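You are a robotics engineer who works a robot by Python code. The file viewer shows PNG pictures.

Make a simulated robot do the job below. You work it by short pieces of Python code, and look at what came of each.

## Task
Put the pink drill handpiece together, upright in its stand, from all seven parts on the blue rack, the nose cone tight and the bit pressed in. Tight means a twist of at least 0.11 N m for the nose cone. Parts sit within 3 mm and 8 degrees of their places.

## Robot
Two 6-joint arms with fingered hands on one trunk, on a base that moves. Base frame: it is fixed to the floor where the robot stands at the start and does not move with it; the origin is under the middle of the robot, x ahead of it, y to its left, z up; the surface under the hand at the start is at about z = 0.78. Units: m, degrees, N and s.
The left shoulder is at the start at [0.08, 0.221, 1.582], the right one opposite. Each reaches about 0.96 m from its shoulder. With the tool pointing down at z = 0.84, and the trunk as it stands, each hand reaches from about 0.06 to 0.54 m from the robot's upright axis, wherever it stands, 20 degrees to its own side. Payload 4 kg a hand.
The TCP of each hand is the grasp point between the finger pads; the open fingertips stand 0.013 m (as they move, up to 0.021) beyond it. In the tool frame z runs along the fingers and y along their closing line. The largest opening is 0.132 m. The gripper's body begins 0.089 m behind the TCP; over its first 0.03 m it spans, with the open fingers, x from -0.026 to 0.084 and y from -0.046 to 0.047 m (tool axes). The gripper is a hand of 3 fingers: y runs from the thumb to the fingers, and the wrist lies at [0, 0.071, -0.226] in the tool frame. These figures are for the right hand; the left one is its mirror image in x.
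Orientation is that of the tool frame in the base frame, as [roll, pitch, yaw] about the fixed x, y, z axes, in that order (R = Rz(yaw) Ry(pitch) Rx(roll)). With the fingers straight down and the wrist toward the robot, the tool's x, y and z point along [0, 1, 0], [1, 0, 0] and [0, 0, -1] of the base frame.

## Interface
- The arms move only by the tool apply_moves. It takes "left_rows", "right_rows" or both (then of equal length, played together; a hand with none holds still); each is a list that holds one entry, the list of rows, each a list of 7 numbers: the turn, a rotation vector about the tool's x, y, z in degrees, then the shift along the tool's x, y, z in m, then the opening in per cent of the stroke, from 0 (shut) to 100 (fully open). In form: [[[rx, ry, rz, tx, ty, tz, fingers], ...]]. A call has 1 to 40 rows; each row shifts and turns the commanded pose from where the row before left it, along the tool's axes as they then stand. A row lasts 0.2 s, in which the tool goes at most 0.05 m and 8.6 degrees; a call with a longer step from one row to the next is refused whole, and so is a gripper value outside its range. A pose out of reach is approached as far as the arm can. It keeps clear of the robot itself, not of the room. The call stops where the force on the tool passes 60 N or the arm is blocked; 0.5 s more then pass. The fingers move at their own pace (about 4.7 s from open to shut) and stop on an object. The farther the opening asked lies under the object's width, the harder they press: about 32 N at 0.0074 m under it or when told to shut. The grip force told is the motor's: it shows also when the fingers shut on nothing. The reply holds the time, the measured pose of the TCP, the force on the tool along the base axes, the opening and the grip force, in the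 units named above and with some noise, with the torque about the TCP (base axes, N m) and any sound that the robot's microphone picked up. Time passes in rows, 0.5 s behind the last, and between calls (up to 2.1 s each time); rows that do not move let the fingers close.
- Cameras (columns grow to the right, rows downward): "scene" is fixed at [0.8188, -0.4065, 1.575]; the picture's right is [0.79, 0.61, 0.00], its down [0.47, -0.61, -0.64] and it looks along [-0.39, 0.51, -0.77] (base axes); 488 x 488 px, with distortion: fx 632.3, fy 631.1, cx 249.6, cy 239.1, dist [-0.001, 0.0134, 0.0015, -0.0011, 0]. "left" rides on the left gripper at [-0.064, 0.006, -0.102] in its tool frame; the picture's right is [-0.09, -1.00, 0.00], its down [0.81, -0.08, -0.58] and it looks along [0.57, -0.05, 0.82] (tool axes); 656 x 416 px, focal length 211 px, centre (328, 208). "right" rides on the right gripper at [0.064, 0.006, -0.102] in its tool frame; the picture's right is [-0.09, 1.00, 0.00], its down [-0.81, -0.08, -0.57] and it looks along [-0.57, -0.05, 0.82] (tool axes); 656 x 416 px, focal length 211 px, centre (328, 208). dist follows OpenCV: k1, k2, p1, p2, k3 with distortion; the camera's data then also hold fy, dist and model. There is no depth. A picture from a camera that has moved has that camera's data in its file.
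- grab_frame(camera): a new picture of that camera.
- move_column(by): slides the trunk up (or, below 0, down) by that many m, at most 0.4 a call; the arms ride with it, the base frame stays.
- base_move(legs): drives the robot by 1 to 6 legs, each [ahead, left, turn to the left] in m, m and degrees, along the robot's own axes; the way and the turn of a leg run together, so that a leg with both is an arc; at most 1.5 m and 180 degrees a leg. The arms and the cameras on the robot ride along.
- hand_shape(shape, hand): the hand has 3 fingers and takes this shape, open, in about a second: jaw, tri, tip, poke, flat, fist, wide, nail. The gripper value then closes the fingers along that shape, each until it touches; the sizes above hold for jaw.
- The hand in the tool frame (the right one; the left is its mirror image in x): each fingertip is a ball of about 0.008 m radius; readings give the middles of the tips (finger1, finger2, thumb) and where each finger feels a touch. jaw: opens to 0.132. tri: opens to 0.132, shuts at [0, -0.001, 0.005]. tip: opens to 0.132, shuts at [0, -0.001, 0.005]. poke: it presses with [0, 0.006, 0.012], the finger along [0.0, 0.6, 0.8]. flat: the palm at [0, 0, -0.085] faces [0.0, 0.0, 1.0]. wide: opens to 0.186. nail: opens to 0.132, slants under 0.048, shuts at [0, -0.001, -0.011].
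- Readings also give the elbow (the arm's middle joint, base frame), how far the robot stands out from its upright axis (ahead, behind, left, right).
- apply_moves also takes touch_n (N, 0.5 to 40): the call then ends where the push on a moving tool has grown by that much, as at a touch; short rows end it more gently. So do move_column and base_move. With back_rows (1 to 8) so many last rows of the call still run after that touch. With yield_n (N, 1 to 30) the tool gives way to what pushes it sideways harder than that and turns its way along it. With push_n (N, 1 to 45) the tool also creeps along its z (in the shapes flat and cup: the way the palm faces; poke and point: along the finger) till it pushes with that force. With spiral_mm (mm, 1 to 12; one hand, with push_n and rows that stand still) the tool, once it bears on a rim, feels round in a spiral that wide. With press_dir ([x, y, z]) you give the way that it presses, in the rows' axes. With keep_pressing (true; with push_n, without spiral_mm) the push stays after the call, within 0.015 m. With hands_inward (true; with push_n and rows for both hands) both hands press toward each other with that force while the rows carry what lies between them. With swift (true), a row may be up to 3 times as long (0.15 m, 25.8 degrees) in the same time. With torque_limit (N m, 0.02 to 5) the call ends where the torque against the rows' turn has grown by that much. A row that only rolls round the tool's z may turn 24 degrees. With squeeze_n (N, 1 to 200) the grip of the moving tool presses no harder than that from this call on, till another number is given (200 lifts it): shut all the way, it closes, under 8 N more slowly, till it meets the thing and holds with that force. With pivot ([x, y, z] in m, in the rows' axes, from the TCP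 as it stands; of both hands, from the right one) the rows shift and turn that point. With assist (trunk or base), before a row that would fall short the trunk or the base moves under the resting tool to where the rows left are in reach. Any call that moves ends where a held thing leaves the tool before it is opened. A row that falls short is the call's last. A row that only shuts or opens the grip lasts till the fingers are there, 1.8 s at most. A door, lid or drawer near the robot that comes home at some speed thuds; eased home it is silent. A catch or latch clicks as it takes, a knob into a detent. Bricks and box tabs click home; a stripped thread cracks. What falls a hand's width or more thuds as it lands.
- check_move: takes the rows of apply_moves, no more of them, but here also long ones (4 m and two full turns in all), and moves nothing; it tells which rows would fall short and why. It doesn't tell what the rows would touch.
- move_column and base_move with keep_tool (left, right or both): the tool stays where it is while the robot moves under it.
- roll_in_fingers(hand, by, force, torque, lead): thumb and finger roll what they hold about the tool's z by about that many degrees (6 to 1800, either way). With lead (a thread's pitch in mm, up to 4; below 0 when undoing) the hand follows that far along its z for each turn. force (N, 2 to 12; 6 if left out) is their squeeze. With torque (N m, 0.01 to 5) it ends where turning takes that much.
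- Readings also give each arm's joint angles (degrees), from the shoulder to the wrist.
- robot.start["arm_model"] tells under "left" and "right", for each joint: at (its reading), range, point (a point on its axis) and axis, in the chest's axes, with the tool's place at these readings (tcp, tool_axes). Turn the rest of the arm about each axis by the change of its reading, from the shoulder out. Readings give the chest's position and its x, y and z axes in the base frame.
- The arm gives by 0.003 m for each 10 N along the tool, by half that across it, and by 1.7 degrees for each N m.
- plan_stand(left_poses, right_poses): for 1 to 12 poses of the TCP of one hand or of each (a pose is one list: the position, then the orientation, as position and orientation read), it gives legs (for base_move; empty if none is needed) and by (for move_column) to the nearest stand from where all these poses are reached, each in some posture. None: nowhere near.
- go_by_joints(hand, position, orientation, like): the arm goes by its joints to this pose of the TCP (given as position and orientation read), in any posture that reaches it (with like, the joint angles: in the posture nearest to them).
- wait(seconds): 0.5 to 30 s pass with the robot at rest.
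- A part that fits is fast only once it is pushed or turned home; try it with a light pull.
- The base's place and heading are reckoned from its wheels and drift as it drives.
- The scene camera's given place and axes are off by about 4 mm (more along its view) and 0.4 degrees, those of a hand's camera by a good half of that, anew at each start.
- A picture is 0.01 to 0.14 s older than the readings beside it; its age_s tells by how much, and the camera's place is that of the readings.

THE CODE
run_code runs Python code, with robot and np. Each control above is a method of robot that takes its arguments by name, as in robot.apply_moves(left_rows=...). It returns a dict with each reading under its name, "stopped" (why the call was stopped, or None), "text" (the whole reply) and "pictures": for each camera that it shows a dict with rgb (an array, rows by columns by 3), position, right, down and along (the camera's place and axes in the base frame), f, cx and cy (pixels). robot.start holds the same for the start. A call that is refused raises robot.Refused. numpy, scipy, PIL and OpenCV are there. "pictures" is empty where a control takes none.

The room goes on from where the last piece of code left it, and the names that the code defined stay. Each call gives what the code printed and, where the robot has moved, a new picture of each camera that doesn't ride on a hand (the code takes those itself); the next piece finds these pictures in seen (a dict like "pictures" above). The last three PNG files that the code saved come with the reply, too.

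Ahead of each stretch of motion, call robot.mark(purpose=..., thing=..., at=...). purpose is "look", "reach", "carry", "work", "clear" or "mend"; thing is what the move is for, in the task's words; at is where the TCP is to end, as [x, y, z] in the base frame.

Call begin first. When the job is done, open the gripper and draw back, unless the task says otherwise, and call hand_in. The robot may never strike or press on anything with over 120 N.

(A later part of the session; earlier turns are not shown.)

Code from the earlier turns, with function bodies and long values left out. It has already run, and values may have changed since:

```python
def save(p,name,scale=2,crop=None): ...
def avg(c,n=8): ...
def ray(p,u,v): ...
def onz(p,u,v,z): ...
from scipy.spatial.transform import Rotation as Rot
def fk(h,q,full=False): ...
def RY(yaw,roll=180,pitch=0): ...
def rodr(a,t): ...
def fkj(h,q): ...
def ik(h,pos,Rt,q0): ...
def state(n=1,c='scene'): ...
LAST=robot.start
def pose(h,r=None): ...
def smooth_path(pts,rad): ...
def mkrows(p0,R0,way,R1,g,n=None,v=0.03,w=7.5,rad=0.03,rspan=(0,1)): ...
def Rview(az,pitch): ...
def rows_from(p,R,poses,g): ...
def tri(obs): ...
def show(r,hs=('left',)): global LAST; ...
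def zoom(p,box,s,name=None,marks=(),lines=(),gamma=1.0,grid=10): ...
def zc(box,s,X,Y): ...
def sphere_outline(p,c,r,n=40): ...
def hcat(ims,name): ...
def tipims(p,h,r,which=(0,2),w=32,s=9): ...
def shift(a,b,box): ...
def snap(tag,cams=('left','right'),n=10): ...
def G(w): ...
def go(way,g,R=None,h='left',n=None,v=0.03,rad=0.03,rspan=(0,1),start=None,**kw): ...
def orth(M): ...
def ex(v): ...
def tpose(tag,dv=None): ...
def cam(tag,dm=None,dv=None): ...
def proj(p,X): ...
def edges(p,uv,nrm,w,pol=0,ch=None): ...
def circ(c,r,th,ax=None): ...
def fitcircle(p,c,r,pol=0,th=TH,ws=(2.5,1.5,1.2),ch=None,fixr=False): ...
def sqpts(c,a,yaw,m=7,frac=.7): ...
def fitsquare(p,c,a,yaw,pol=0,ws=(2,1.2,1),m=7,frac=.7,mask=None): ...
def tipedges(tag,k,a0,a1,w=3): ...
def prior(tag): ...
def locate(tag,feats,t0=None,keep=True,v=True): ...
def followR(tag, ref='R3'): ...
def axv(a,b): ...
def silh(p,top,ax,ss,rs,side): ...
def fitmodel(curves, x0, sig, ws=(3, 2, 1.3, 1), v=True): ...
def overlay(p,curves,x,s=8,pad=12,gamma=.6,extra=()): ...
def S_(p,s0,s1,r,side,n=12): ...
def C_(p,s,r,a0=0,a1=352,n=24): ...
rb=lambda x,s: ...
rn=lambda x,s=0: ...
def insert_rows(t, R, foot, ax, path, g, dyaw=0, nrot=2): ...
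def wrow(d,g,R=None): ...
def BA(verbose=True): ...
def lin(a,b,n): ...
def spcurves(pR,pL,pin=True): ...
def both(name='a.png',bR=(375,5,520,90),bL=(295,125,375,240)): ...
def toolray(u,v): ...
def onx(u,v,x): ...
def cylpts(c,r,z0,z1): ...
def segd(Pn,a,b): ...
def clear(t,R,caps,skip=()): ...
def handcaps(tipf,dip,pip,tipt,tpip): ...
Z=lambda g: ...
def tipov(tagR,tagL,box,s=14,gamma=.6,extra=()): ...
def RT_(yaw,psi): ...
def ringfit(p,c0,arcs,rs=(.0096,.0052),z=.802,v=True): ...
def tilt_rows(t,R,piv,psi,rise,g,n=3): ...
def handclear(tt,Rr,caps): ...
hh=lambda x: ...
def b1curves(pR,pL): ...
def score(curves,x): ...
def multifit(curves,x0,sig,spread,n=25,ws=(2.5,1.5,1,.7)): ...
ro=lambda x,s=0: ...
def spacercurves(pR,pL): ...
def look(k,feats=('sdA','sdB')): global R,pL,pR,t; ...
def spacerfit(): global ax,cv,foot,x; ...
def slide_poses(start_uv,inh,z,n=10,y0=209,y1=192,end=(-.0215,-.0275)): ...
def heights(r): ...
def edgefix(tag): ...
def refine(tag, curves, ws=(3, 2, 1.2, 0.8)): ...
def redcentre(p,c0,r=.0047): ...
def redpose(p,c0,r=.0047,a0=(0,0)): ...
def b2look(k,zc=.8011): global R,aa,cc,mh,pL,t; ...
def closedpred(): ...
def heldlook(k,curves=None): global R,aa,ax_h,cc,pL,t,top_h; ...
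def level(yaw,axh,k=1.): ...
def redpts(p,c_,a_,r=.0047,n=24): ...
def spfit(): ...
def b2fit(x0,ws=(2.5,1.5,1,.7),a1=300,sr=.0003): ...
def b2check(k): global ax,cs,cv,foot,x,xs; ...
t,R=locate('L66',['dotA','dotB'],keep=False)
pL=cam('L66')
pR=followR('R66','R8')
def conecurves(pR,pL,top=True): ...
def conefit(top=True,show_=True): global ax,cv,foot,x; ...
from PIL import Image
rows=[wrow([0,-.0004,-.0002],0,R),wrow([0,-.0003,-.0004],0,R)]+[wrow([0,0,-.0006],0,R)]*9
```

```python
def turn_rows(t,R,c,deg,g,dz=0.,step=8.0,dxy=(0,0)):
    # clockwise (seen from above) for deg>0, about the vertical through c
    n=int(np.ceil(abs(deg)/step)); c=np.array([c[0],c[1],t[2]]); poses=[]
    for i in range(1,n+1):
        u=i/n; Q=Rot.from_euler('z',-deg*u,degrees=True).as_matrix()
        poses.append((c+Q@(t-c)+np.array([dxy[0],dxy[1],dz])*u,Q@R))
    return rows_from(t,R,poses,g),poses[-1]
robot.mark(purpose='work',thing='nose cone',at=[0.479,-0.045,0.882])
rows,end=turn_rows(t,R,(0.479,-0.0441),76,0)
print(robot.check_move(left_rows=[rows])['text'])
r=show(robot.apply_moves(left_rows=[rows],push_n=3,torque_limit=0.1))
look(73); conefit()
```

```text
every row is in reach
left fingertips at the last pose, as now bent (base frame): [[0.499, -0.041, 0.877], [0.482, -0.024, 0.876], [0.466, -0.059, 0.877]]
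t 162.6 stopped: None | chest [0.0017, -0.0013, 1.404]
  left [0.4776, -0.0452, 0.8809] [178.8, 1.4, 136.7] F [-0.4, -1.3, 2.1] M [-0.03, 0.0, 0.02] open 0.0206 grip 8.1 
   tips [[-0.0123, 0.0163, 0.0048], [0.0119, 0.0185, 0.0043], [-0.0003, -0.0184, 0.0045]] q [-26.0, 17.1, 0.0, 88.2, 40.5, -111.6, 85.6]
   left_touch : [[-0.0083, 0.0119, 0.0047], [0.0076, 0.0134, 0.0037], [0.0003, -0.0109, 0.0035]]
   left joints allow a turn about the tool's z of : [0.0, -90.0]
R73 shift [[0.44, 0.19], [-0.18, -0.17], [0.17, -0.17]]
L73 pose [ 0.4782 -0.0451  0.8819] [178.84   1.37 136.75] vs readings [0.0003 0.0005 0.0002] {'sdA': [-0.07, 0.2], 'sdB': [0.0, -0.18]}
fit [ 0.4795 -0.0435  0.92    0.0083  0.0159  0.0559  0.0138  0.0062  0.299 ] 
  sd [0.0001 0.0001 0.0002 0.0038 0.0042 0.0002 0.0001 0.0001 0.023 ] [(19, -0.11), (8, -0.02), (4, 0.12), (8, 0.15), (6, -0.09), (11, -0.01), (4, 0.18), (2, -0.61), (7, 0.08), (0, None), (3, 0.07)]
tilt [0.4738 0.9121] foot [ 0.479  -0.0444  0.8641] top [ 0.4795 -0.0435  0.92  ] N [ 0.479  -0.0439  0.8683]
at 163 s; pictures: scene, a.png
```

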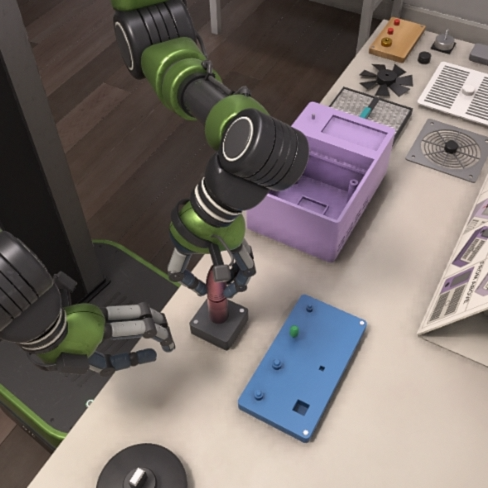

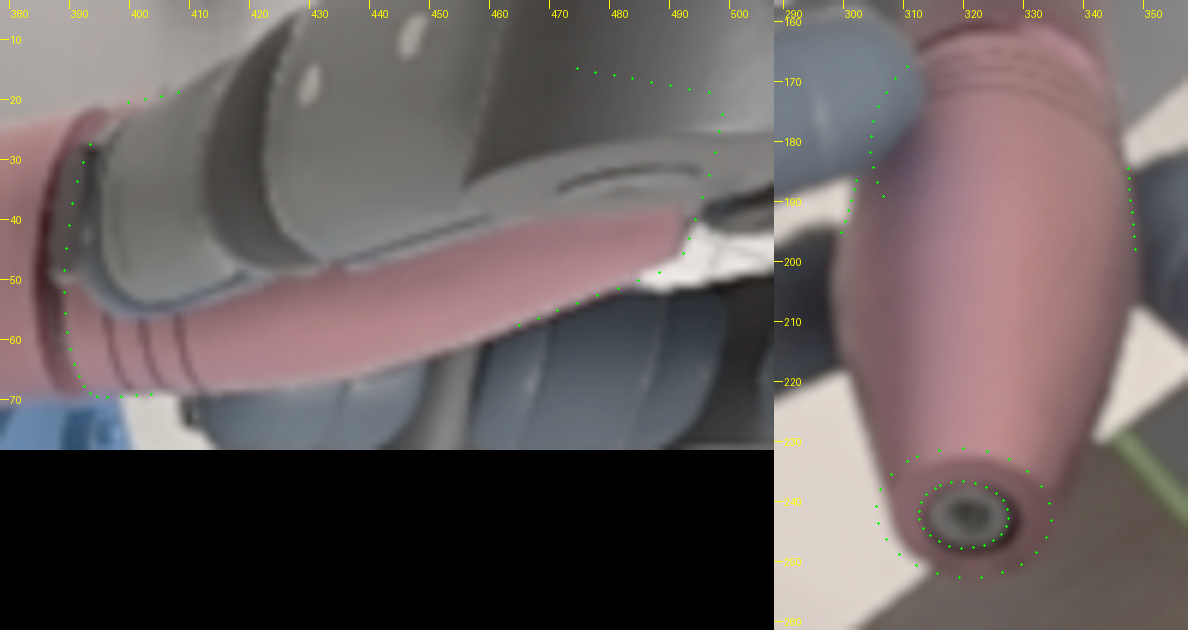

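```python
from scipy import ndimage as ndi
def prof(p,ang,z0=0.852,z1=0.884,r=0.0135,c=(0.479,-0.0441)):
    zs=np.arange(z0,z1,0.0001); g=p['rgb'].astype(float).mean(2); out=[]
    for a in np.radians(ang):
        P=np.c_[np.full_like(zs,c[0]+r*np.cos(a)),np.full_like(zs,c[1]+r*np.sin(a)),zs]; uv=proj(p,P)
        out.append(ndi.map_coordinates(g,[uv[:,1],uv[:,0]],order=3))
    return zs,np.mean(out,0)
print(pR['position'])
a0=np.degrees(np.arctan2(pR['position'][1]+.044,pR['position'][0]-.479)); print(a0)
for a in (-40,-20,0,20,40): print(a,proj(pR,np.array([[.479+.0135*np.cos(np.radians(a0+a)),-.044+.0135*np.sin(np.radians(a0+a)),.87]])))
from scipy.signal import argrelmin
def grooves(p,da=(20,40)):
    zs,v=prof(p,a0+np.linspace(*da,15)); i=argrelmin(v,order=12)[0]; return [(round(zs[k],4),int(v[k])) for k in i]
for k in (71,72,73):
    p=cam(f'R{k}'); print(k,grooves(p))
print(robot.start['arm_model']['left'])
```

```text
[ 0.3857 -0.1928  0.9454]
-122.0977251740272
-40 [[401.3213  28.7917]]
-20 [[399.0958  37.0617]]
0 [[397.8735  46.1565]]
20 [[397.7803  54.7647]]
40 [[398.7569  61.7811]]
71 [(np.float64(0.8533), 87), (np.float64(0.8615), 38), (np.float64(0.8694), 55), (np.float64(0.8733), 52), (np.float64(0.8773), 48), (np.float64(0.8794), 66), (np.float64(0.8814), 67), (np.float64(0.8831), 67)]
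72 [(np.float64(0.8615), 36), (np.float64(0.8694), 54), (np.float64(0.8733), 49), (np.float64(0.8773), 45), (np.float64(0.8814), 65)]
73 [(np.float64(0.8614), 35), (np.float64(0.869), 59), (np.float64(0.873), 57), (np.float64(0.877), 56), (np.float64(0.883), 79)]
{'at': [3.79, 48.37, 0.0, 23.01, -2.6, -111.18, -3.85], 'range': [[-107.0, 107.0], [-66.0, 124.0], [0.0, 0.0], [2.0, 147.0], [-164.0, 164.0], [-115.0, 115.0], [-172.0, 172.0]], 'point': [[0.0736, 0.2209, 0.104], [0.074, 0.2209, 0.0004], [0.1582, 0.2265, -0.074], [0.3796, 0.2411, -0.2192], [0.4713, 0.2472, -0.2897], [0.6915, 0.2618, -0.3631], [0.6468, 0.2617, -0.417]], 'axis': [[-0.0038, 0.0001, 1.0], [0.0662, -0.9978, 0.0003], [0.0, 0.0, 0.0], [0.0662, -0.9978, 0.0003], [-0.9468, -0.0627, 0.3156], [0.0518, -0.9977, -0.0426], [0.6381, 0.0002, 0.7699]], 'slides': [False, False, False, False, False, False, False], 'tcp': [0.6222, 0.2617, -0.5891], 'tool_axes': [[-0.0001, 1.0, -0.0002], [1.0, 0.0001, 0.006], [0.006, -0.0002, -1.0]]}
at 163 s; pictures: none, as the robot has not moved
```

```python
tr,Rr=pose('right'); qr=LAST['right_joint angles']; ql=LAST['left_joint angles']
print('right wrist',tr+Rr@[0,.071,-.226])
for cz in (1.404,1.5,1.55,1.575,1.585):
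    q,e,s=ik('right',tr-[.0065,-.001,cz],Rr,qr); print(cz,'R',np.round(q),round(e,4),round(s,3))
for cz in (1.55,1.565,1.58):
    q=np.array(ql)
    print('cz',cz)
    for y in list(range(137,230,15)):
        q,e,s=ik('left',np.array([.479,-.044,.88])-[.0065,-.001,cz],RY(y),q)
    for y in range(227,-125,-20):
        q,e,s=ik('left',np.array([.479,-.044,.88])-[.0065,-.001,cz],RY(y),q); w=np.array([.479,-.044,.88])+RY(y)@[0,.071,-.226]
        print('  ',y,np.round(q),round(e,4),round(s,3),'wrist d',round(np.linalg.norm(w-(tr+Rr@[0,.071,-.226])),3))
```

```text
right wrist [ 0.4073 -0.2686  1.0806]
1.404 R [   8.   -7.    0.  112.    9. -101.  -63.] 0.0 0.14
1.5 R [  8.  -8.   0.  97.   9. -85. -66.] 0.0 0.127
1.55 R [  8.  -6.   0.  86.   9. -77. -67.] 0.0 0.119
1.575 R [  8.  -5.   0.  81.   9. -72. -68.] 0.0 0.114
1.585 R [  8.  -4.   0.  79.  10. -70. -68.] 0.0001 0.111
cz 1.55
   227 [-32.   5.   0.  78.  10. -45. 164.] 0.0 0.086 wrist d 0.275
   207 [-29.   7.   0.  76.  27. -52. 135.] 0.0 0.1 wrist d 0.292
   187 [-27.  10.   0.  73.  37. -63. 112.] 0.0 0.117 wrist d 0.303
   167 [-25.  14.   0.  67.  41. -75.  94.] 0.0 0.116 wrist d 0.308
   147 [-25.  18.   0.  61.  40. -87.  77.] 0.0 0.102 wrist d 0.306
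   127 [-26.  23.   0.  54.  35. -96.  61.] 0.0 0.086 wrist d 0.298
   107 [ -28.   27.    0.   47.   28. -103.   44.] 0.0 0.07 wrist d 0.283
   87 [ -30.   31.    0.   40.   18. -108.   27.] 0.0 0.056 wrist d 0.264
   67 [ -32.   34.    0.   36.    6. -109.    9.] 0.0 0.048 wrist d 0.241
   47 [ -35.   34.    0.   36.   -5. -109.   -8.] 0.0 0.047 wrist d 0.217
   27 [ -37.   31.    0.   40.  -17. -108.  -26.] 0.0 0.056 wrist d 0.194
   7 [ -39.   28.    0.   46.  -27. -104.  -43.] 0.0 0.069 wrist d 0.176
   -13 [-41.  23.   0.  54. -35. -97. -60.] 0.0 0.085 wrist d 0.167
   -33 [-42.  18.   0.  61. -39. -87. -76.] 0.0 0.102 wrist d 0.17
   -53 [-42.  14.   0.  67. -40. -76. -93.] 0.0 0.116 wrist d 0.184
   -73 [ -41.   10.    0.   73.  -37.  -64. -111.] 0.0 0.118 wrist d 0.206
   -93 [ -39.    7.    0.   76.  -28.  -53. -133.] 0.0 0.101 wrist d 0.23
   -113 [ -35.    5.    0.   78.  -11.  -45. -162.] 0.0 0.087 wrist d 0.254
cz 1.565
   227 [-32.   6.   0.  75.  11. -42. 164.] 0.0 0.082 wrist d 0.275
   207 [-29.   7.   0.  73.  28. -50. 133.] 0.0 0.096 wrist d 0.292
   187 [-27.  10.   0.  69.  38. -61. 110.] 0.0 0.113 wrist d 0.303
   167 [-25.  14.   0.  64.  41. -73.  92.] 0.0 0.11 wrist d 0.308
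   147 [-25.  19.   0.  57.  40. -84.  75.] 0.0 0.095 wrist d 0.306
   127 [-26.  24.   0.  49.  35. -94.  59.] 0.0 0.077 wrist d 0.298
   107 [ -28.   29.    0.   41.   27. -100.   42.] 0.0 0.059 wrist d 0.283
   87 [ -30.   34.    0.   33.   17. -103.   25.] 0.0 0.042 wrist d 0.264
   67 [ -32.   37.    0.   27.    6. -104.    9.] 0.0 0.029 wrist d 0.241
   47 [ -35.   37.    0.   27.   -5. -104.   -8.] 0.0 0.029 wrist d 0.217
   27 [ -37.   34.    0.   32.  -17. -103.  -24.] 0.0 0.041 wrist d 0.194
   7 [ -39.   29.    0.   40.  -27. -100.  -41.] 0.0 0.058 wrist d 0.176
   -13 [-41.  24.   0.  49. -34. -94. -58.] 0.0 0.076 wrist d 0.167
   -33 [-42.  19.   0.  57. -39. -85. -74.] 0.0 0.094 wrist d 0.17
   -53 [-42.  15.   0.  63. -41. -74. -91.] 0.0 0.109 wrist d 0.184
   -73 [ -41.   11.    0.   69.  -38.  -62. -109.] 0.0 0.113 wrist d 0.206
   -93 [ -39.    7.    0.   73.  -29.  -50. -132.] 0.0 0.097 wrist d 0.23
   -113 [ -35.    6.    0.   75.  -12.  -42. -162.] 0.0 0.082 wrist d 0.254
cz 1.58
   227 [-32.   7.   0.  72.  11. -39. 163.] 0.0 0.077 wrist d 0.275
   207 [-29.   8.   0.  70.  30. -47. 131.] 0.0 0.092 wrist d 0.292
   187 [-27.  11.   0.  65.  39. -59. 108.] 0.0 0.107 wrist d 0.303
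   167 [-25.  15.   0.  60.  42. -71.  90.] 0.0 0.102 wrist d 0.308
   147 [-25.  20.   0.  52.  40. -82.  73.] 0.0 0.086 wrist d 0.306
   127 [-26.  26.   0.  44.  35. -90.  57.] 0.0 0.066 wrist d 0.298
   107 [-28.  32.   0.  34.  27. -96.  40.] 0.0 0.044 wrist d 0.283
   87 [-30.  39.   0.  21.  17. -96.  23.] 0.0001 0.017 wrist d 0.264
   67 [-32.  42.   0.  15.   6. -96.   8.] 0.0032 0.006 wrist d 0.241
   47 [-35.  41.   0.  16.  -5. -97.  -7.] 0.0034 0.007 wrist d 0.217
   27 [-37.  39.   0.  19. -16. -96. -22.] 0.0001 0.014 wrist d 0.194
   7 [-39.  32.   0.  33. -26. -96. -39.] 0.0 0.043 wrist d 0.176
   -13 [-41.  26.   0.  43. -34. -91. -56.] 0.0 0.065 wrist d 0.167
   -33 [-42.  21.   0.  52. -40. -82. -72.] 0.0 0.085 wrist d 0.17
   -53 [-42.  16.   0.  59. -42. -72. -89.] 0.0 0.101 wrist d 0.184
   -73 [ -41.   11.    0.   65.  -39.  -59. -107.] 0.0 0.108 wrist d 0.206
   -93 [ -39.    8.    0.   69.  -30.  -48. -130.] 0.0 0.093 wrist d 0.23
   -113 [ -35.    7.    0.   71.  -12.  -40. -161.] 0.0 0.078 wrist d 0.254
at 163 s; pictures: none, as the robot has not moved
```

```python
CN=np.array([0.479,-0.0441,0]); OFF=np.array([0.0002,0.0016,0])
def gp(yaw,z): 
    p=CN-RY(yaw)@OFF; p[2]=z; return p
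robot.mark(purpose='reach',thing='nose cone',at=[float(v) for v in gp(222,.8825)])
GO=G(0.036)
rows=[Z(GO)]+mkrows(t,R,[gp(222,.8825)],RY(222),GO,n=16)
print(np.abs(np.array(rows)[:,2]).max())
r=show(robot.apply_moves(left_rows=[rows]))
r=show(robot.move_column(by=0.146,keep_tool='both'),('left','right'))
look(74); both()
```

```text
7.9484277354871224
t 167.3 stopped: None | chest [0.0009, -0.001, 1.4023]
  left [0.4802, -0.0458, 0.8815] [179.5, 0.0, -137.9] F [0.5, -0.2, 0.3] M [0.0, -0.02, -0.02] open 0.0361 grip 0.1 
   tips [[-0.0119, 0.0249, 0.0052], [0.0121, 0.0255, 0.0044], [0.0004, -0.0268, 0.0043]] q [-31.2, 5.9, 0.0, 103.0, 11.3, -70.8, 163.2]
   left joints allow a turn about the tool's z of : [90.0, 0.0]
t 170.1 stopped: None | chest [0.0023, 0.0001, 1.5496]
  left [0.4795, -0.0456, 0.8798] [179.5, 0.0, -138.0] F [-0.2, -0.8, -0.4] M [0.02, 0.01, 0.03] open 0.0361 grip 0.1 
   tips [[-0.0119, 0.0249, 0.0052], [0.0121, 0.0255, 0.0044], [0.0004, -0.0268, 0.0043]] q [-31.3, 5.8, 0.0, 78.5, 14.6, -46.9, 156.9]
  right [0.477, -0.1608, 0.8804] [129.9, 0.0, 147.1] F [0.7, -0.7, 0.1] M [-0.02, 0.02, 0.01] open 0.0193 grip 0.0 
   tips [[0.0112, 0.018, 0.0043], [-0.0116, 0.0179, 0.0057], [0.0001, -0.0183, 0.0043]] q [8.2, -6.2, 0.0, 87.0, 9.4, -76.6, -67.1]
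R74 shift [[0.04, -0.0], [-0.12, 0.14], [0.08, 0.09]]
L74 pose [ 0.4787 -0.0458  0.8803] [ 179.53   -0.08 -138.03] vs readings [-0.0002  0.0007 -0.    ] {'sdA': [-0.06, -0.03]}
at 170 s; pictures: scene, a.png
```

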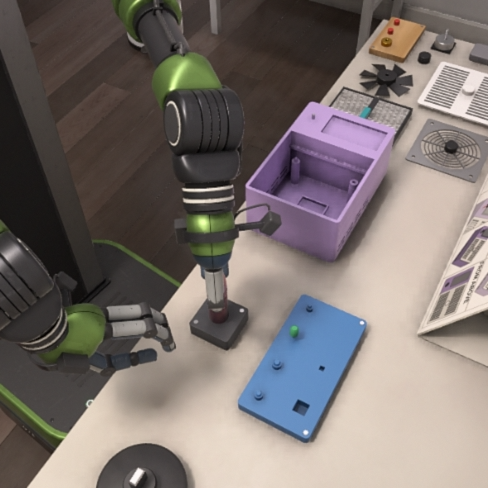

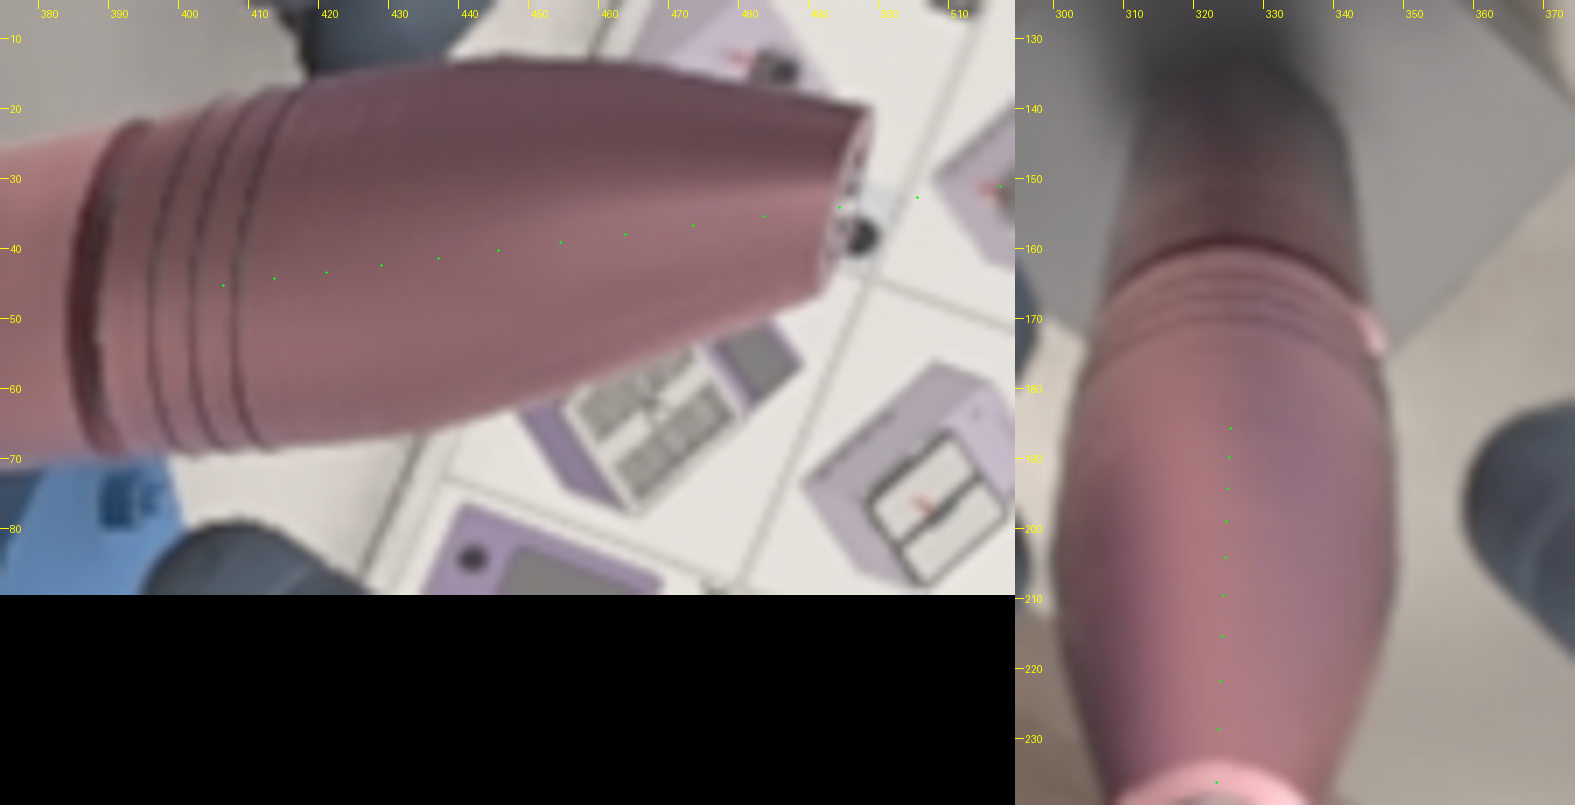

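```python
d=gp(222,.882)-t; print(d)
rows=[wrow(d*0.5,G(.033),R),wrow(d*0.5,G(.029),R),Z(0)]
r=show(robot.apply_moves(left_rows=[rows],squeeze_n=8))
look(75); print('axis in tool',R.T@(np.array([*CN[:2],t[2]-.005])-t))
rows,end=turn_rows(t,R,CN,328,0,step=8.3,dz=-.0013)
print(len(rows),robot.check_move(left_rows=[rows])['text'])
```

```text
[0.0015 0.0007 0.0017]
t 171.8 stopped: None | chest [0.0026, 0.0001, 1.5496]
  left [0.4811, -0.044, 0.883] [179.5, 0.0, -138.0] F [0.6, -0.1, 0.3] M [0.02, 0.01, 0.0] open 0.0211 grip 8.3 
   tips [[-0.0125, 0.0169, 0.0054], [0.0118, 0.0189, 0.0042], [-0.0003, -0.0186, 0.0042]] q [-31.1, 5.8, 0.0, 79.0, 14.7, -47.4, 156.7]
   left_touch : [[-0.0069, 0.0139, 0.006], [0.0091, 0.0131, 0.0046], [0.0001, -0.0122, 0.0037]]
   left joints allow a turn about the tool's z of : [340.0, -10.0]
R75 shift [[-0.02, -0.05], [-0.29, 0.05], [0.09, 0.05]]
L75 pose [ 0.4804 -0.0445  0.8836] [ 179.51   -0.04 -138.09] vs readings [-0.0008  0.0002  0.0001] {'sdA': [-0.06, 0.03]}
axis in tool [0.0008 0.0012 0.005 ]
40 every row is in reach
left fingertips at the last pose, as now bent (base frame): [[0.468, -0.028, 0.878], [0.46, -0.05, 0.878], [0.5, -0.049, 0.878]]
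at 172 s; pictures: scene
```

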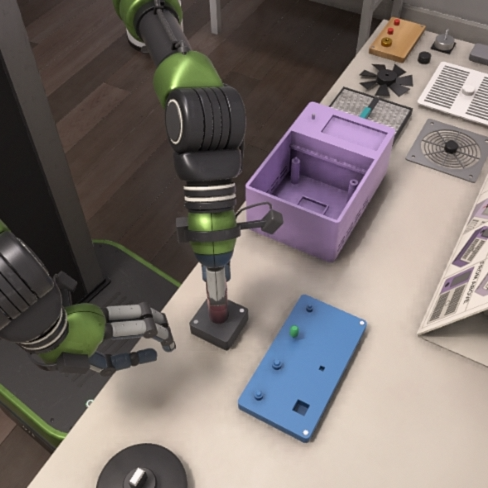

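```python
robot.mark(purpose='work',thing='nose cone',at=[0.479,-0.044,0.882])
r=show(robot.apply_moves(left_rows=[rows],torque_limit=0.1,touch_n=7))
snap(76); pR=followR('R76','R8'); pL=cam('L76'); print(grooves(pR),grooves(pR,(-20,10)))
both()
```

```text
t 180.5 stopped: None | chest [0.0022, 0.0003, 1.5496]
  left [0.4822, -0.0437, 0.8821] [179.8, -0.4, -106.0] F [-0.7, 0.8, -0.6] M [-0.04, 0.02, 0.02] open 0.0201 grip 6.8 
   tips [[-0.0125, 0.0169, 0.0054], [0.0122, 0.0175, 0.0051], [0.0003, -0.0181, 0.0039]] q [-36.1, 5.8, 0.0, 78.8, -16.9, -47.6, -152.5]
   left_touch : [[-0.008, 0.0127, 0.0048], [0.0095, 0.0128, 0.004], [-0.0013, -0.0111, 0.0043]]
   left joints allow a turn about the tool's z of : [10.0, -330.0]
R76 shift [[-0.2, 0.4], [-0.76, 0.31], [0.02, -0.04]]
[(np.float64(0.8528), 88), (np.float64(0.8612), 27), (np.float64(0.8678), 68), (np.float64(0.8719), 67), (np.float64(0.8759), 65), (np.float64(0.8809), 98), (np.float64(0.8827), 98)] [(np.float64(0.8577), 82), (np.float64(0.8612), 17), (np.float64(0.8653), 69), (np.float64(0.8678), 52), (np.float64(0.8718), 51), (np.float64(0.8757), 53), (np.float64(0.8786), 62), (np.float64(0.881), 61)]
at 181 s; pictures: scene, a.png
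```

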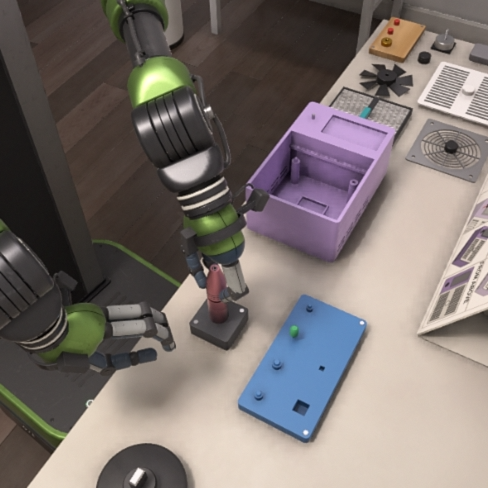

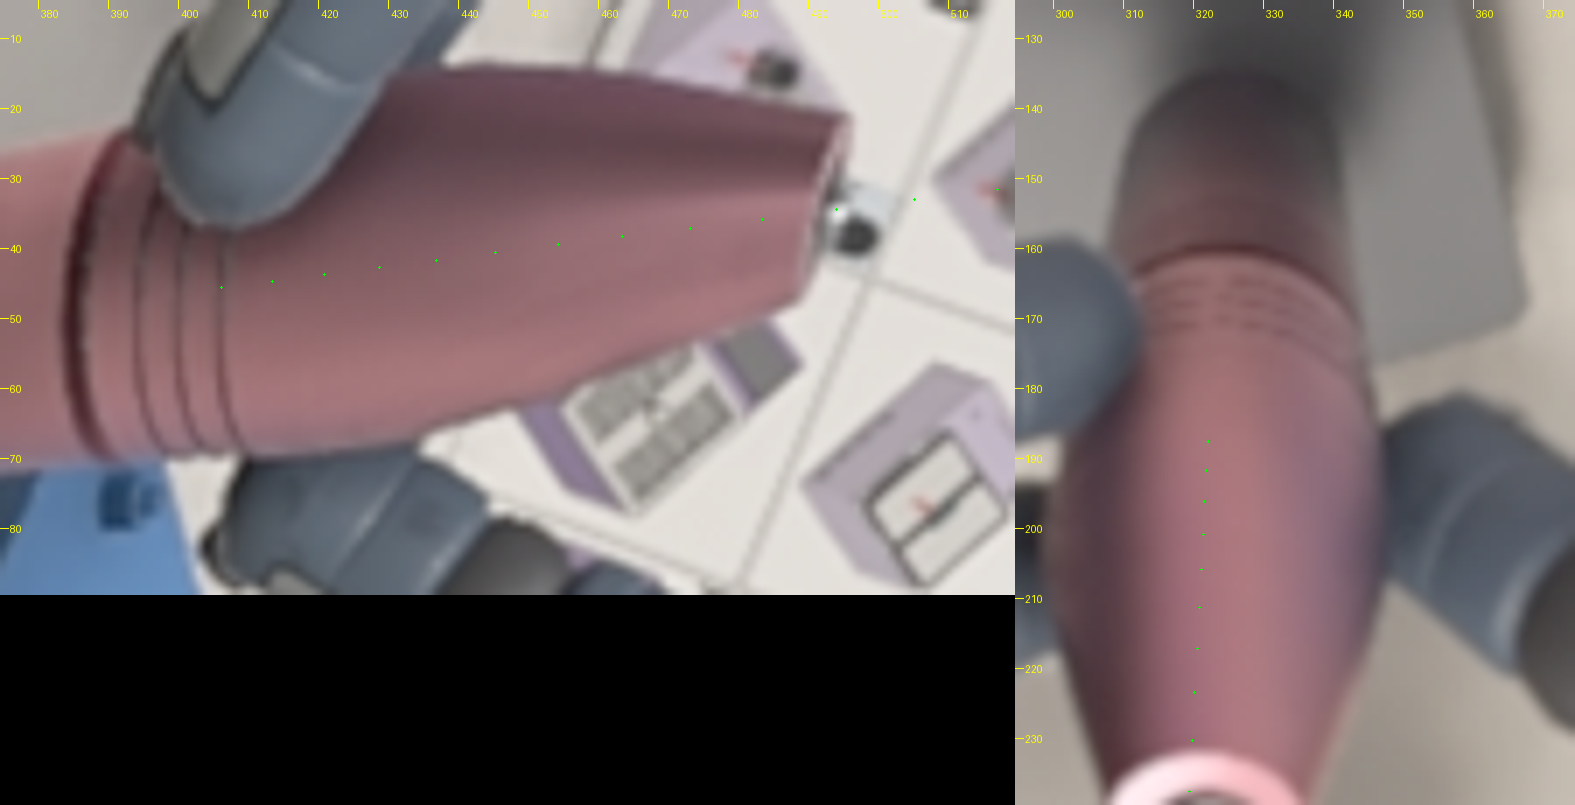

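```python
def back_rows(end,t1,R1,deg,sq_close=True):
    w=np.array([.25,.6,.9]+[1]*12+[.9,.6,.25]); w=w/w.sum()*deg
    rows=[Z(GO)]+[[0,0,-float(a),0,0,0,GO] for a in w]
    Rb=end[1]@Rot.from_euler('z',-deg,degrees=True).as_matrix()
    rows+=rows_from(end[0],Rb,[(t1,R1)],G(.031))+[Z(0)]
    return rows
t_st,R_st=t.copy(),R.copy()
robot.mark(purpose='reach',thing='nose cone',at=[0.480,-0.045,0.882])
rows=back_rows(end,t_st+[0,0,-.0013],R_st,328); print(np.round(rows[-2],4),rows[6])
r=show(robot.apply_moves(left_rows=[rows]))
look(77); print('axis in tool',R.T@(np.array([*CN[:2],t[2]-.005])-t)); print(grooves(pR,(-20,10)))
```

```text
[-0.0966 -0.2505 -0.0011  0.0005 -0.0006 -0.     23.4848] [0, 0, -21.161290322580644, 0, 0, 0, 27.27272727272727]
t 187.0 stopped: None | chest [0.0025, -0.0001, 1.5496]
  left [0.4818, -0.043, 0.8839] [179.9, -0.1, -138.0] F [-0.2, 0.2, 0.0] M [0.02, 0.06, -0.02] open 0.0197 grip 5.9 
   tips [[-0.0125, 0.0169, 0.0054], [0.0113, 0.019, 0.0056], [0.0003, -0.0181, 0.0039]] q [-30.9, 5.7, 0.0, 78.9, 15.0, -46.9, 156.4]
   left_touch : [[-0.0068, 0.0129, 0.0053], [0.0088, 0.0146, 0.006], [0.0002, -0.0105, 0.0048]]
   left joints allow a turn about the tool's z of : [340.0, -10.0]
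R77 shift [[0.03, 0.05], [-0.36, 0.14], [0.06, 0.01]]
L77 pose [ 0.4812 -0.0441  0.8834] [ 179.95   -0.12 -138.  ] vs readings [-0.0006  0.0002  0.0001] {'sdA': [-0.06, 0.03]}
axis in tool [0.0016 0.0015 0.005 ]
[(np.float64(0.8578), 80), (np.float64(0.8614), 22), (np.float64(0.8678), 53), (np.float64(0.8718), 51), (np.float64(0.8758), 52), (np.float64(0.8787), 67), (np.float64(0.881), 68), (np.float64(0.8828), 68)]
at 187 s; pictures: scene
```

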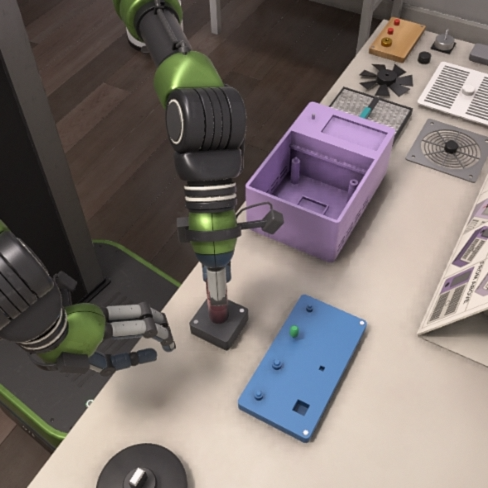

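```python
robot.mark(purpose='work',thing='nose cone',at=[0.479,-0.044,0.881])
t_st=t_st+[0,0,-.0013]
rows,end=turn_rows(t_st,R_st,CN,328,0,step=8.3,dz=-.0013)
r=show(robot.apply_moves(left_rows=[rows],torque_limit=0.1,touch_n=7))
snap(78); pR=followR('R78','R8'); pL=cam('L78'); print(grooves(pR),grooves(pR,(-20,10)))
both()
```

```text
t 195.7 stopped: None | chest [0.0019, 0.001, 1.5486]
  left [0.4811, -0.0428, 0.8817] [179.7, -0.4, -106.0] F [-1.0, 3.4, -0.7] M [0.04, 0.02, 0.01] open 0.0186 grip 7.8 
   tips [[-0.0125, 0.0169, 0.0054], [0.0118, 0.0181, 0.0061], [0.0003, -0.0181, 0.0039]] q [-36.2, 5.8, 0.0, 78.7, -17.1, -47.7, -152.3]
   left_touch : [[-0.0074, 0.0135, 0.0053], [0.0078, 0.013, 0.0061], [-0.0002, -0.0112, 0.0043]]
   left joints allow a turn about the tool's z of : [10.0, -330.0]
R78 shift [[-0.32, 0.47], [-0.89, 0.41], [-0.03, 0.02]]
[(np.float64(0.8523), 84), (np.float64(0.8609), 25), (np.float64(0.867), 64), (np.float64(0.871), 63), (np.float64(0.875), 61), (np.float64(0.8775), 94), (np.float64(0.8795), 95), (np.float64(0.8839), 94)] [(np.float64(0.8577), 78), (np.float64(0.8606), 33), (np.float64(0.8638), 65), (np.float64(0.8669), 51), (np.float64(0.8708), 47), (np.float64(0.8747), 50), (np.float64(0.8802), 58)]
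at 196 s; pictures: scene, a.png
```

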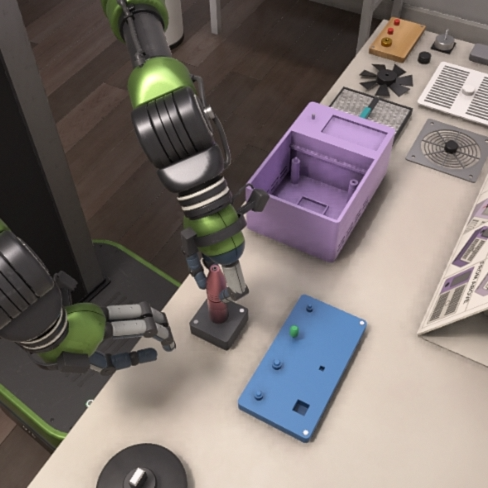

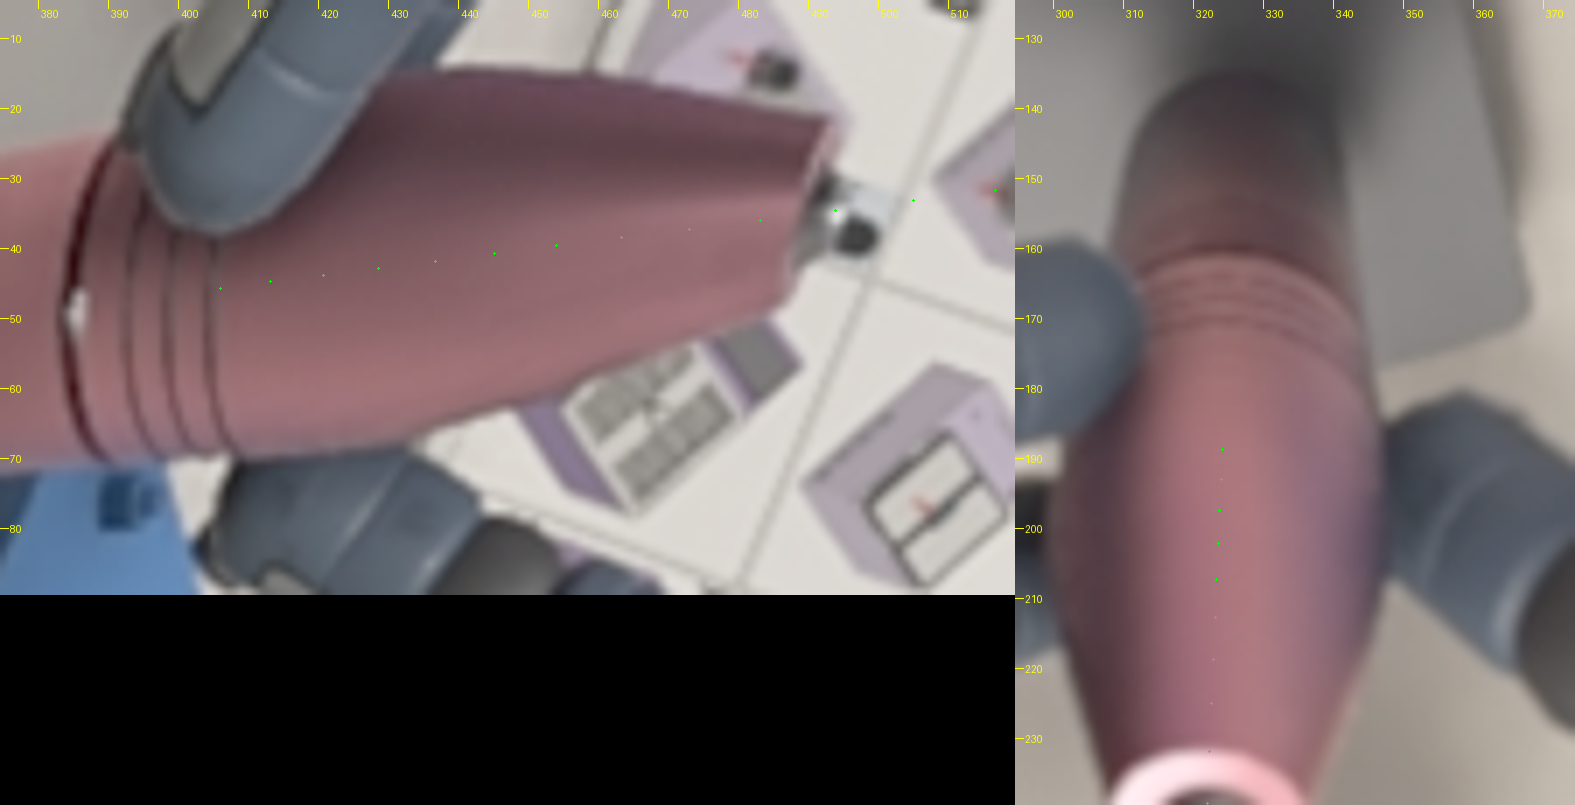

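```python
robot.mark(purpose='reach',thing='nose cone',at=[0.480,-0.045,0.881])
t_st=t_st+[0,0.0003,-.0013]
rows=back_rows(end,t_st,R_st,328)
r=show(robot.apply_moves(left_rows=[rows],squeeze_n=10))
F=np.array(r['left_force'])
if np.linalg.norm(F)<3 and r['left_opening']<.023:
    robot.mark(purpose='work',thing='nose cone',at=[0.479,-0.044,0.880])
    rows,end=turn_rows(t_st,R_st,CN+[0,.0003,0],328,0,step=8.3,dz=-.0011)
    r=show(robot.apply_moves(left_rows=[rows],torque_limit=0.09,touch_n=7))
snap(79); pR=followR('R79','R8'); pL=cam('L79'); print(grooves(pR),grooves(pR,(-20,10)))
both()
```

```text
t 202.1 stopped: None | chest [0.0032, -0.0006, 1.5481]
  left [0.4825, -0.0445, 0.8828] [179.7, -0.3, -138.1] F [0.7, -0.5, 0.5] M [0.04, 0.01, 0.03] open 0.0205 grip 9.7 
   tips [[-0.0119, 0.0159, 0.005], [0.0122, 0.0184, 0.0058], [0.0003, -0.0181, 0.0039]] q [-30.9, 5.6, 0.0, 79.0, 15.1, -47.1, 156.3]
   left_touch : [[-0.0069, 0.0127, 0.0058], [0.0087, 0.0129, 0.0049], [-0.0009, -0.0119, 0.004]]
   left joints allow a turn about the tool's z of : [340.0, -10.0]
t 210.8 stopped: None | chest [0.0023, -0.0007, 1.5474]
  left [0.4831, -0.0421, 0.8822] [179.7, -0.5, -105.9] F [-2.1, 0.7, 0.4] M [0.02, 0.06, 0.01] open 0.02 grip 10.4 
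   tips [[-0.012, 0.0164, 0.0057], [0.0122, 0.0184, 0.0058], [0.0003, -0.0181, 0.0039]] q [-36.0, 5.8, 0.0, 78.7, -16.8, -47.7, -152.5]
   left_touch : [[-0.0077, 0.0121, 0.0051], [0.0089, 0.0152, 0.0054], [-0.0013, -0.0106, 0.0042]]
   left joints allow a turn about the tool's z of : [10.0, -330.0]
R79 shift [[-0.06, 0.29], [-0.63, 0.25], [0.03, 0.02]]
[(np.float64(0.853), 88), (np.float64(0.8603), 52), (np.float64(0.866), 69), (np.float64(0.87), 66), (np.float64(0.874), 65), (np.float64(0.8767), 98), (np.float64(0.8808), 98), (np.float64(0.883), 98)] [(np.float64(0.8577), 81), (np.float64(0.8605), 40), (np.float64(0.8659), 54), (np.float64(0.8699), 49), (np.float64(0.8738), 49), (np.float64(0.8791), 61), (np.float64(0.8808), 61)]
at 211 s; pictures: scene, a.png
```

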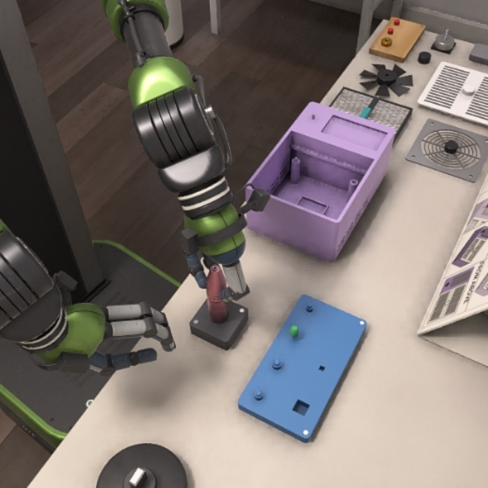

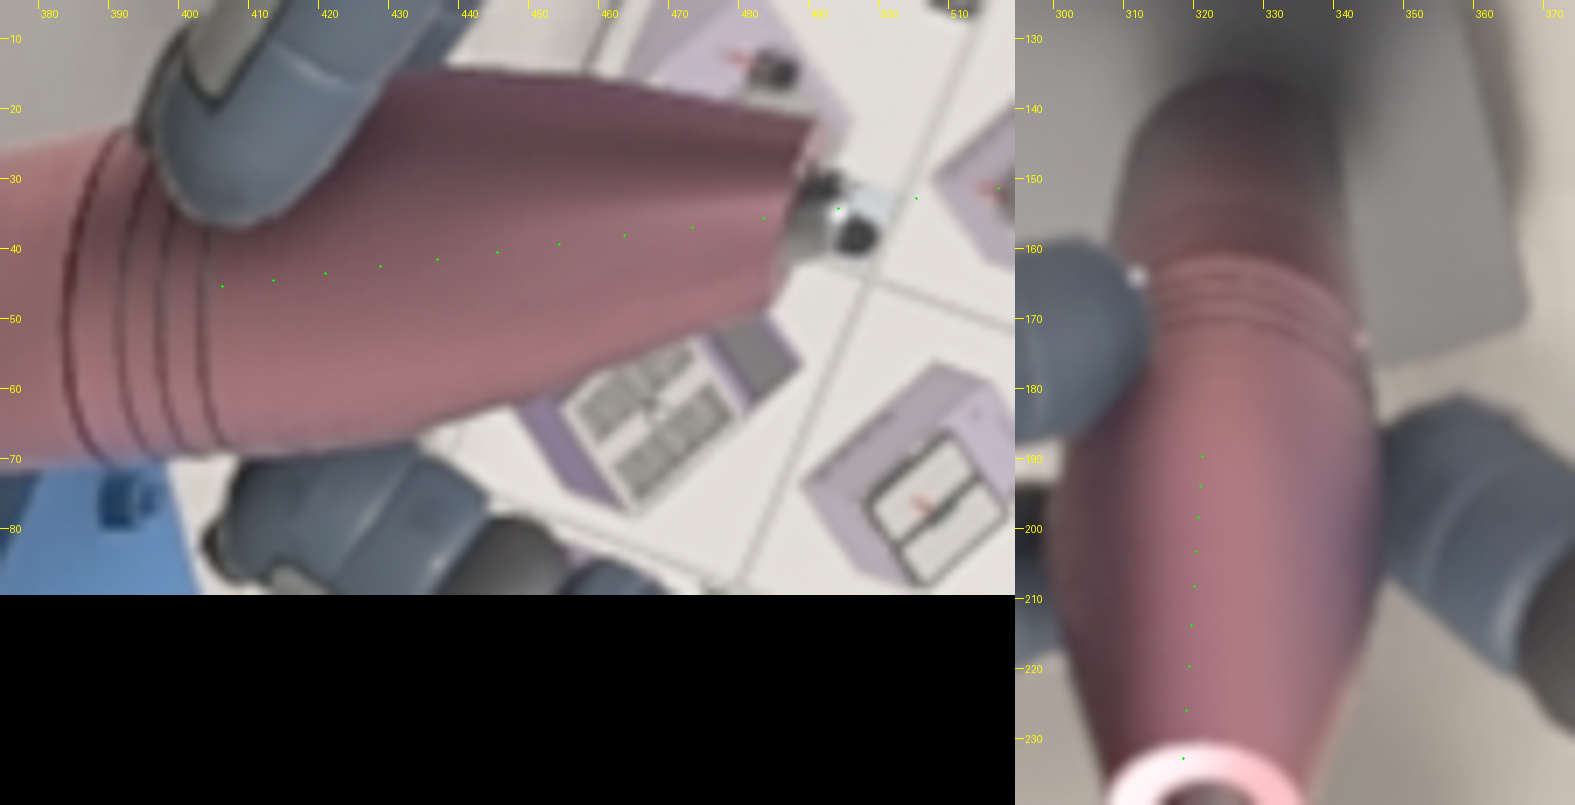

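```python
robot.mark(purpose='reach',thing='nose cone',at=[0.480,-0.045,0.879])
t_st=t_st+[-.001,0.,-.002]
rows=back_rows(end,t_st,R_st,328)
r=show(robot.apply_moves(left_rows=[rows],squeeze_n=12))
look(80); print('axis in tool',R.T@(np.array([*CN[:2],t[2]-.005])-t))
F=np.array(r['left_force'])
if np.linalg.norm(F)<3.5 and r['left_opening']<.023:
    robot.mark(purpose='work',thing='nose cone',at=[0.479,-0.044,0.879])
    rows,end=turn_rows(t,R,CN,200,0,step=5,dz=-.0006)
    r=show(robot.apply_moves(left_rows=[rows],torque_limit=0.08,touch_n=7))
snap(81); pR=followR('R81','R8'); pL=cam('L81'); print(grooves(pR),grooves(pR,(-20,10)))
both()
```

```text
t 217.5 stopped: None | chest [0.0026, -0.0009, 1.5474]
  left [0.4808, -0.0454, 0.881] [179.8, -0.2, -138.1] F [-0.4, -0.7, -0.5] M [0.02, 0.02, -0.03] open 0.0213 grip 10.1 
   tips [[-0.012, 0.0164, 0.0057], [0.0122, 0.0184, 0.0058], [0.0003, -0.0185, 0.0031]] q [-31.0, 5.6, 0.0, 78.8, 15.1, -46.8, 156.4]
   left_touch : [[-0.0065, 0.0129, 0.0054], [0.0087, 0.0122, 0.005], [-0.0002, -0.0122, 0.0031]]
   left joints allow a turn about the tool's z of : [340.0, -10.0]
R80 shift [[-0.06, 0.07], [-0.48, 0.11], [0.0, -0.04]]
L80 pose [ 0.4798 -0.0447  0.8809] [ 179.8    -0.19 -138.09] vs readings [-0.0002  0.0006 -0.    ] {'sdA': [-0.05, -0.02]}
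axis in tool [0.0002 0.001  0.005 ]
t 226.1 stopped: None | chest [0.0033, -0.002, 1.5485]
  left [0.4784, -0.0429, 0.8819] [-179.9, -0.1, 22.0] F [-3.1, -0.4, -0.7] M [0.0, 0.01, 0.03] open 0.0205 grip 11.4 
   tips [[-0.0125, 0.0157, 0.005], [0.0116, 0.016, 0.005], [0.0003, -0.0185, 0.0031]] q [-37.8, 29.6, 0.0, 43.9, -20.0, -108.3, -30.4]
   left_touch : [[-0.0072, 0.0125, 0.0055], [0.0094, 0.0122, 0.0047], [-0.0013, -0.0126, 0.0027]]
   left joints allow a turn about the tool's z of : [140.0, -210.0]
R81 shift [[0.1, 0.08], [-0.41, -0.02], [0.1, -0.05]]
[(np.float64(0.8529), 82), (np.float64(0.8602), 54), (np.float64(0.864), 33), (np.float64(0.8739), 40)] [(np.float64(0.8604), 47), (np.float64(0.8656), 37), (np.float64(0.8694), 43), (np.float64(0.8831), 53)]
at 226 s; pictures: scene, a.png
```

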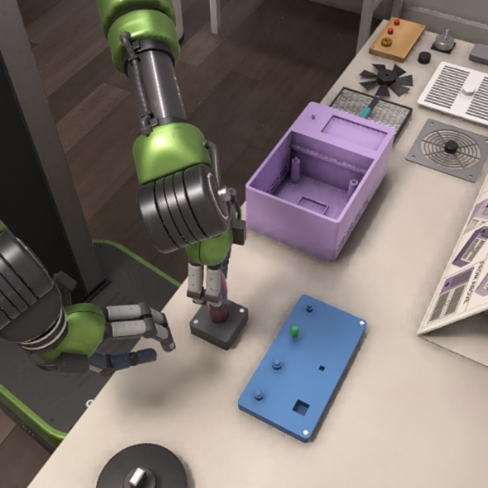

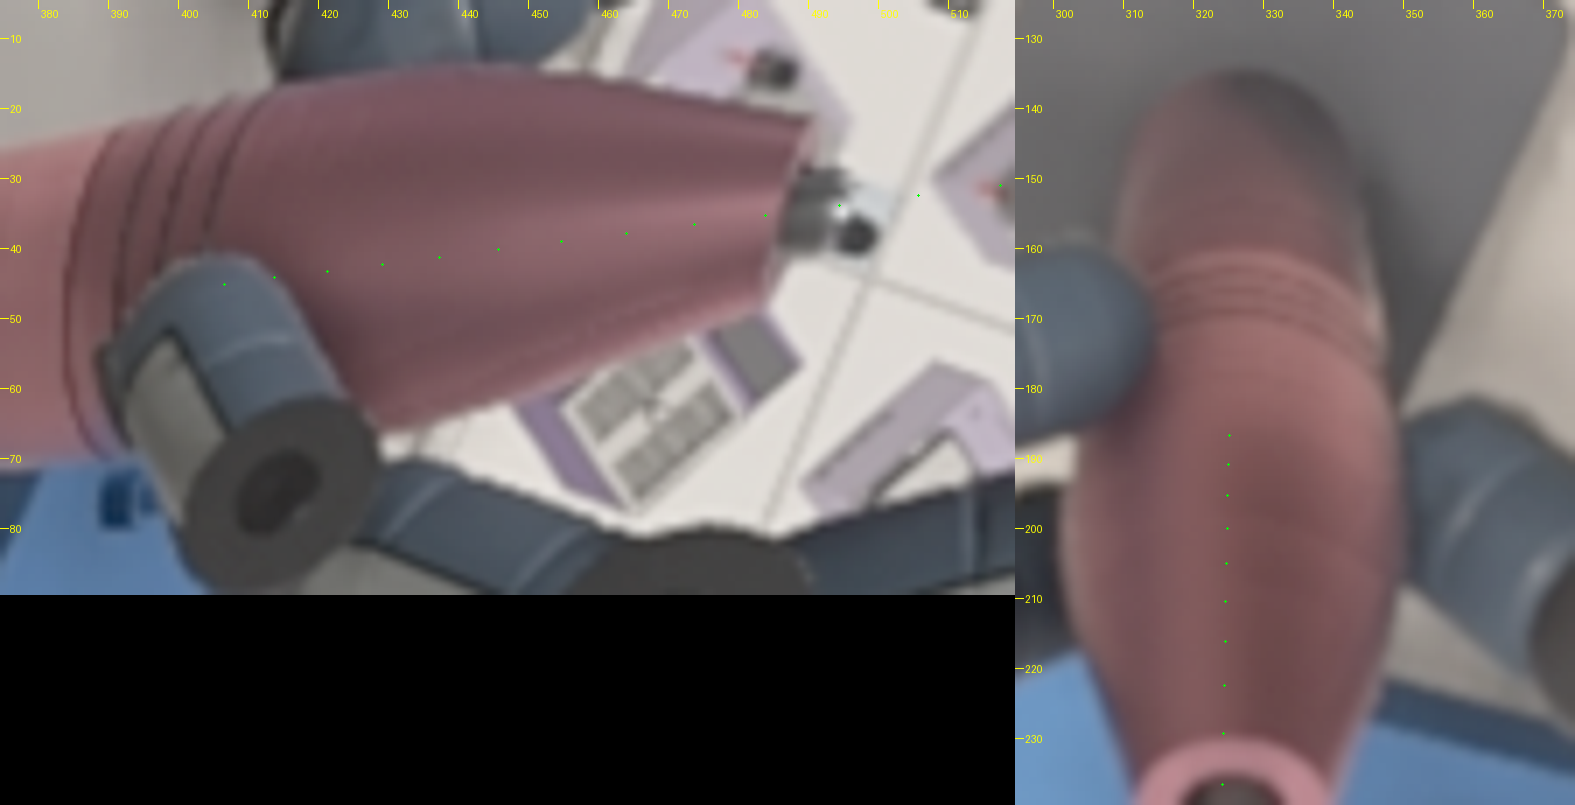

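```python
rows,end2=turn_rows(end[0],end[1],CN,128,0,step=4,dz=-.0005,dxy=(-.0008,0))
r=show(robot.apply_moves(left_rows=[rows],torque_limit=0.08,touch_n=7))
snap(82); pR=followR('R82','R8'); pL=cam('L82'); print(grooves(pR),grooves(pR,(-20,10)))
both()
```

```text
t 233.1 stopped: None | chest [0.0031, 0.001, 1.5484]
  left [0.4815, -0.0425, 0.8808] [-179.9, -0.3, -106.1] F [0.0, 3.2, 0.7] M [0.0, 0.0, 0.03] open 0.02 grip 12.1 
   tips [[-0.012, 0.0165, 0.005], [0.0119, 0.0174, 0.0046], [-0.0006, -0.0184, 0.0035]] q [-36.5, 5.5, 0.0, 78.8, -17.7, -47.2, -151.9]
   left_touch : [[-0.0077, 0.0116, 0.0051], [0.0092, 0.0124, 0.0051], [-0.0008, -0.0123, 0.0041]]
   left joints allow a turn about the tool's z of : [10.0, -330.0]
R82 shift [[0.08, 0.45], [-0.53, 0.35], [0.09, 0.07]]
[(np.float64(0.8529), 87), (np.float64(0.8599), 80), (np.float64(0.8651), 67), (np.float64(0.8691), 65), (np.float64(0.8731), 63), (np.float64(0.8756), 96), (np.float64(0.8793), 96), (np.float64(0.8821), 96)] [(np.float64(0.8604), 69), (np.float64(0.8651), 53), (np.float64(0.869), 47), (np.float64(0.873), 50), (np.float64(0.8775), 62), (np.float64(0.8802), 58)]
at 233 s; pictures: scene, a.png
```

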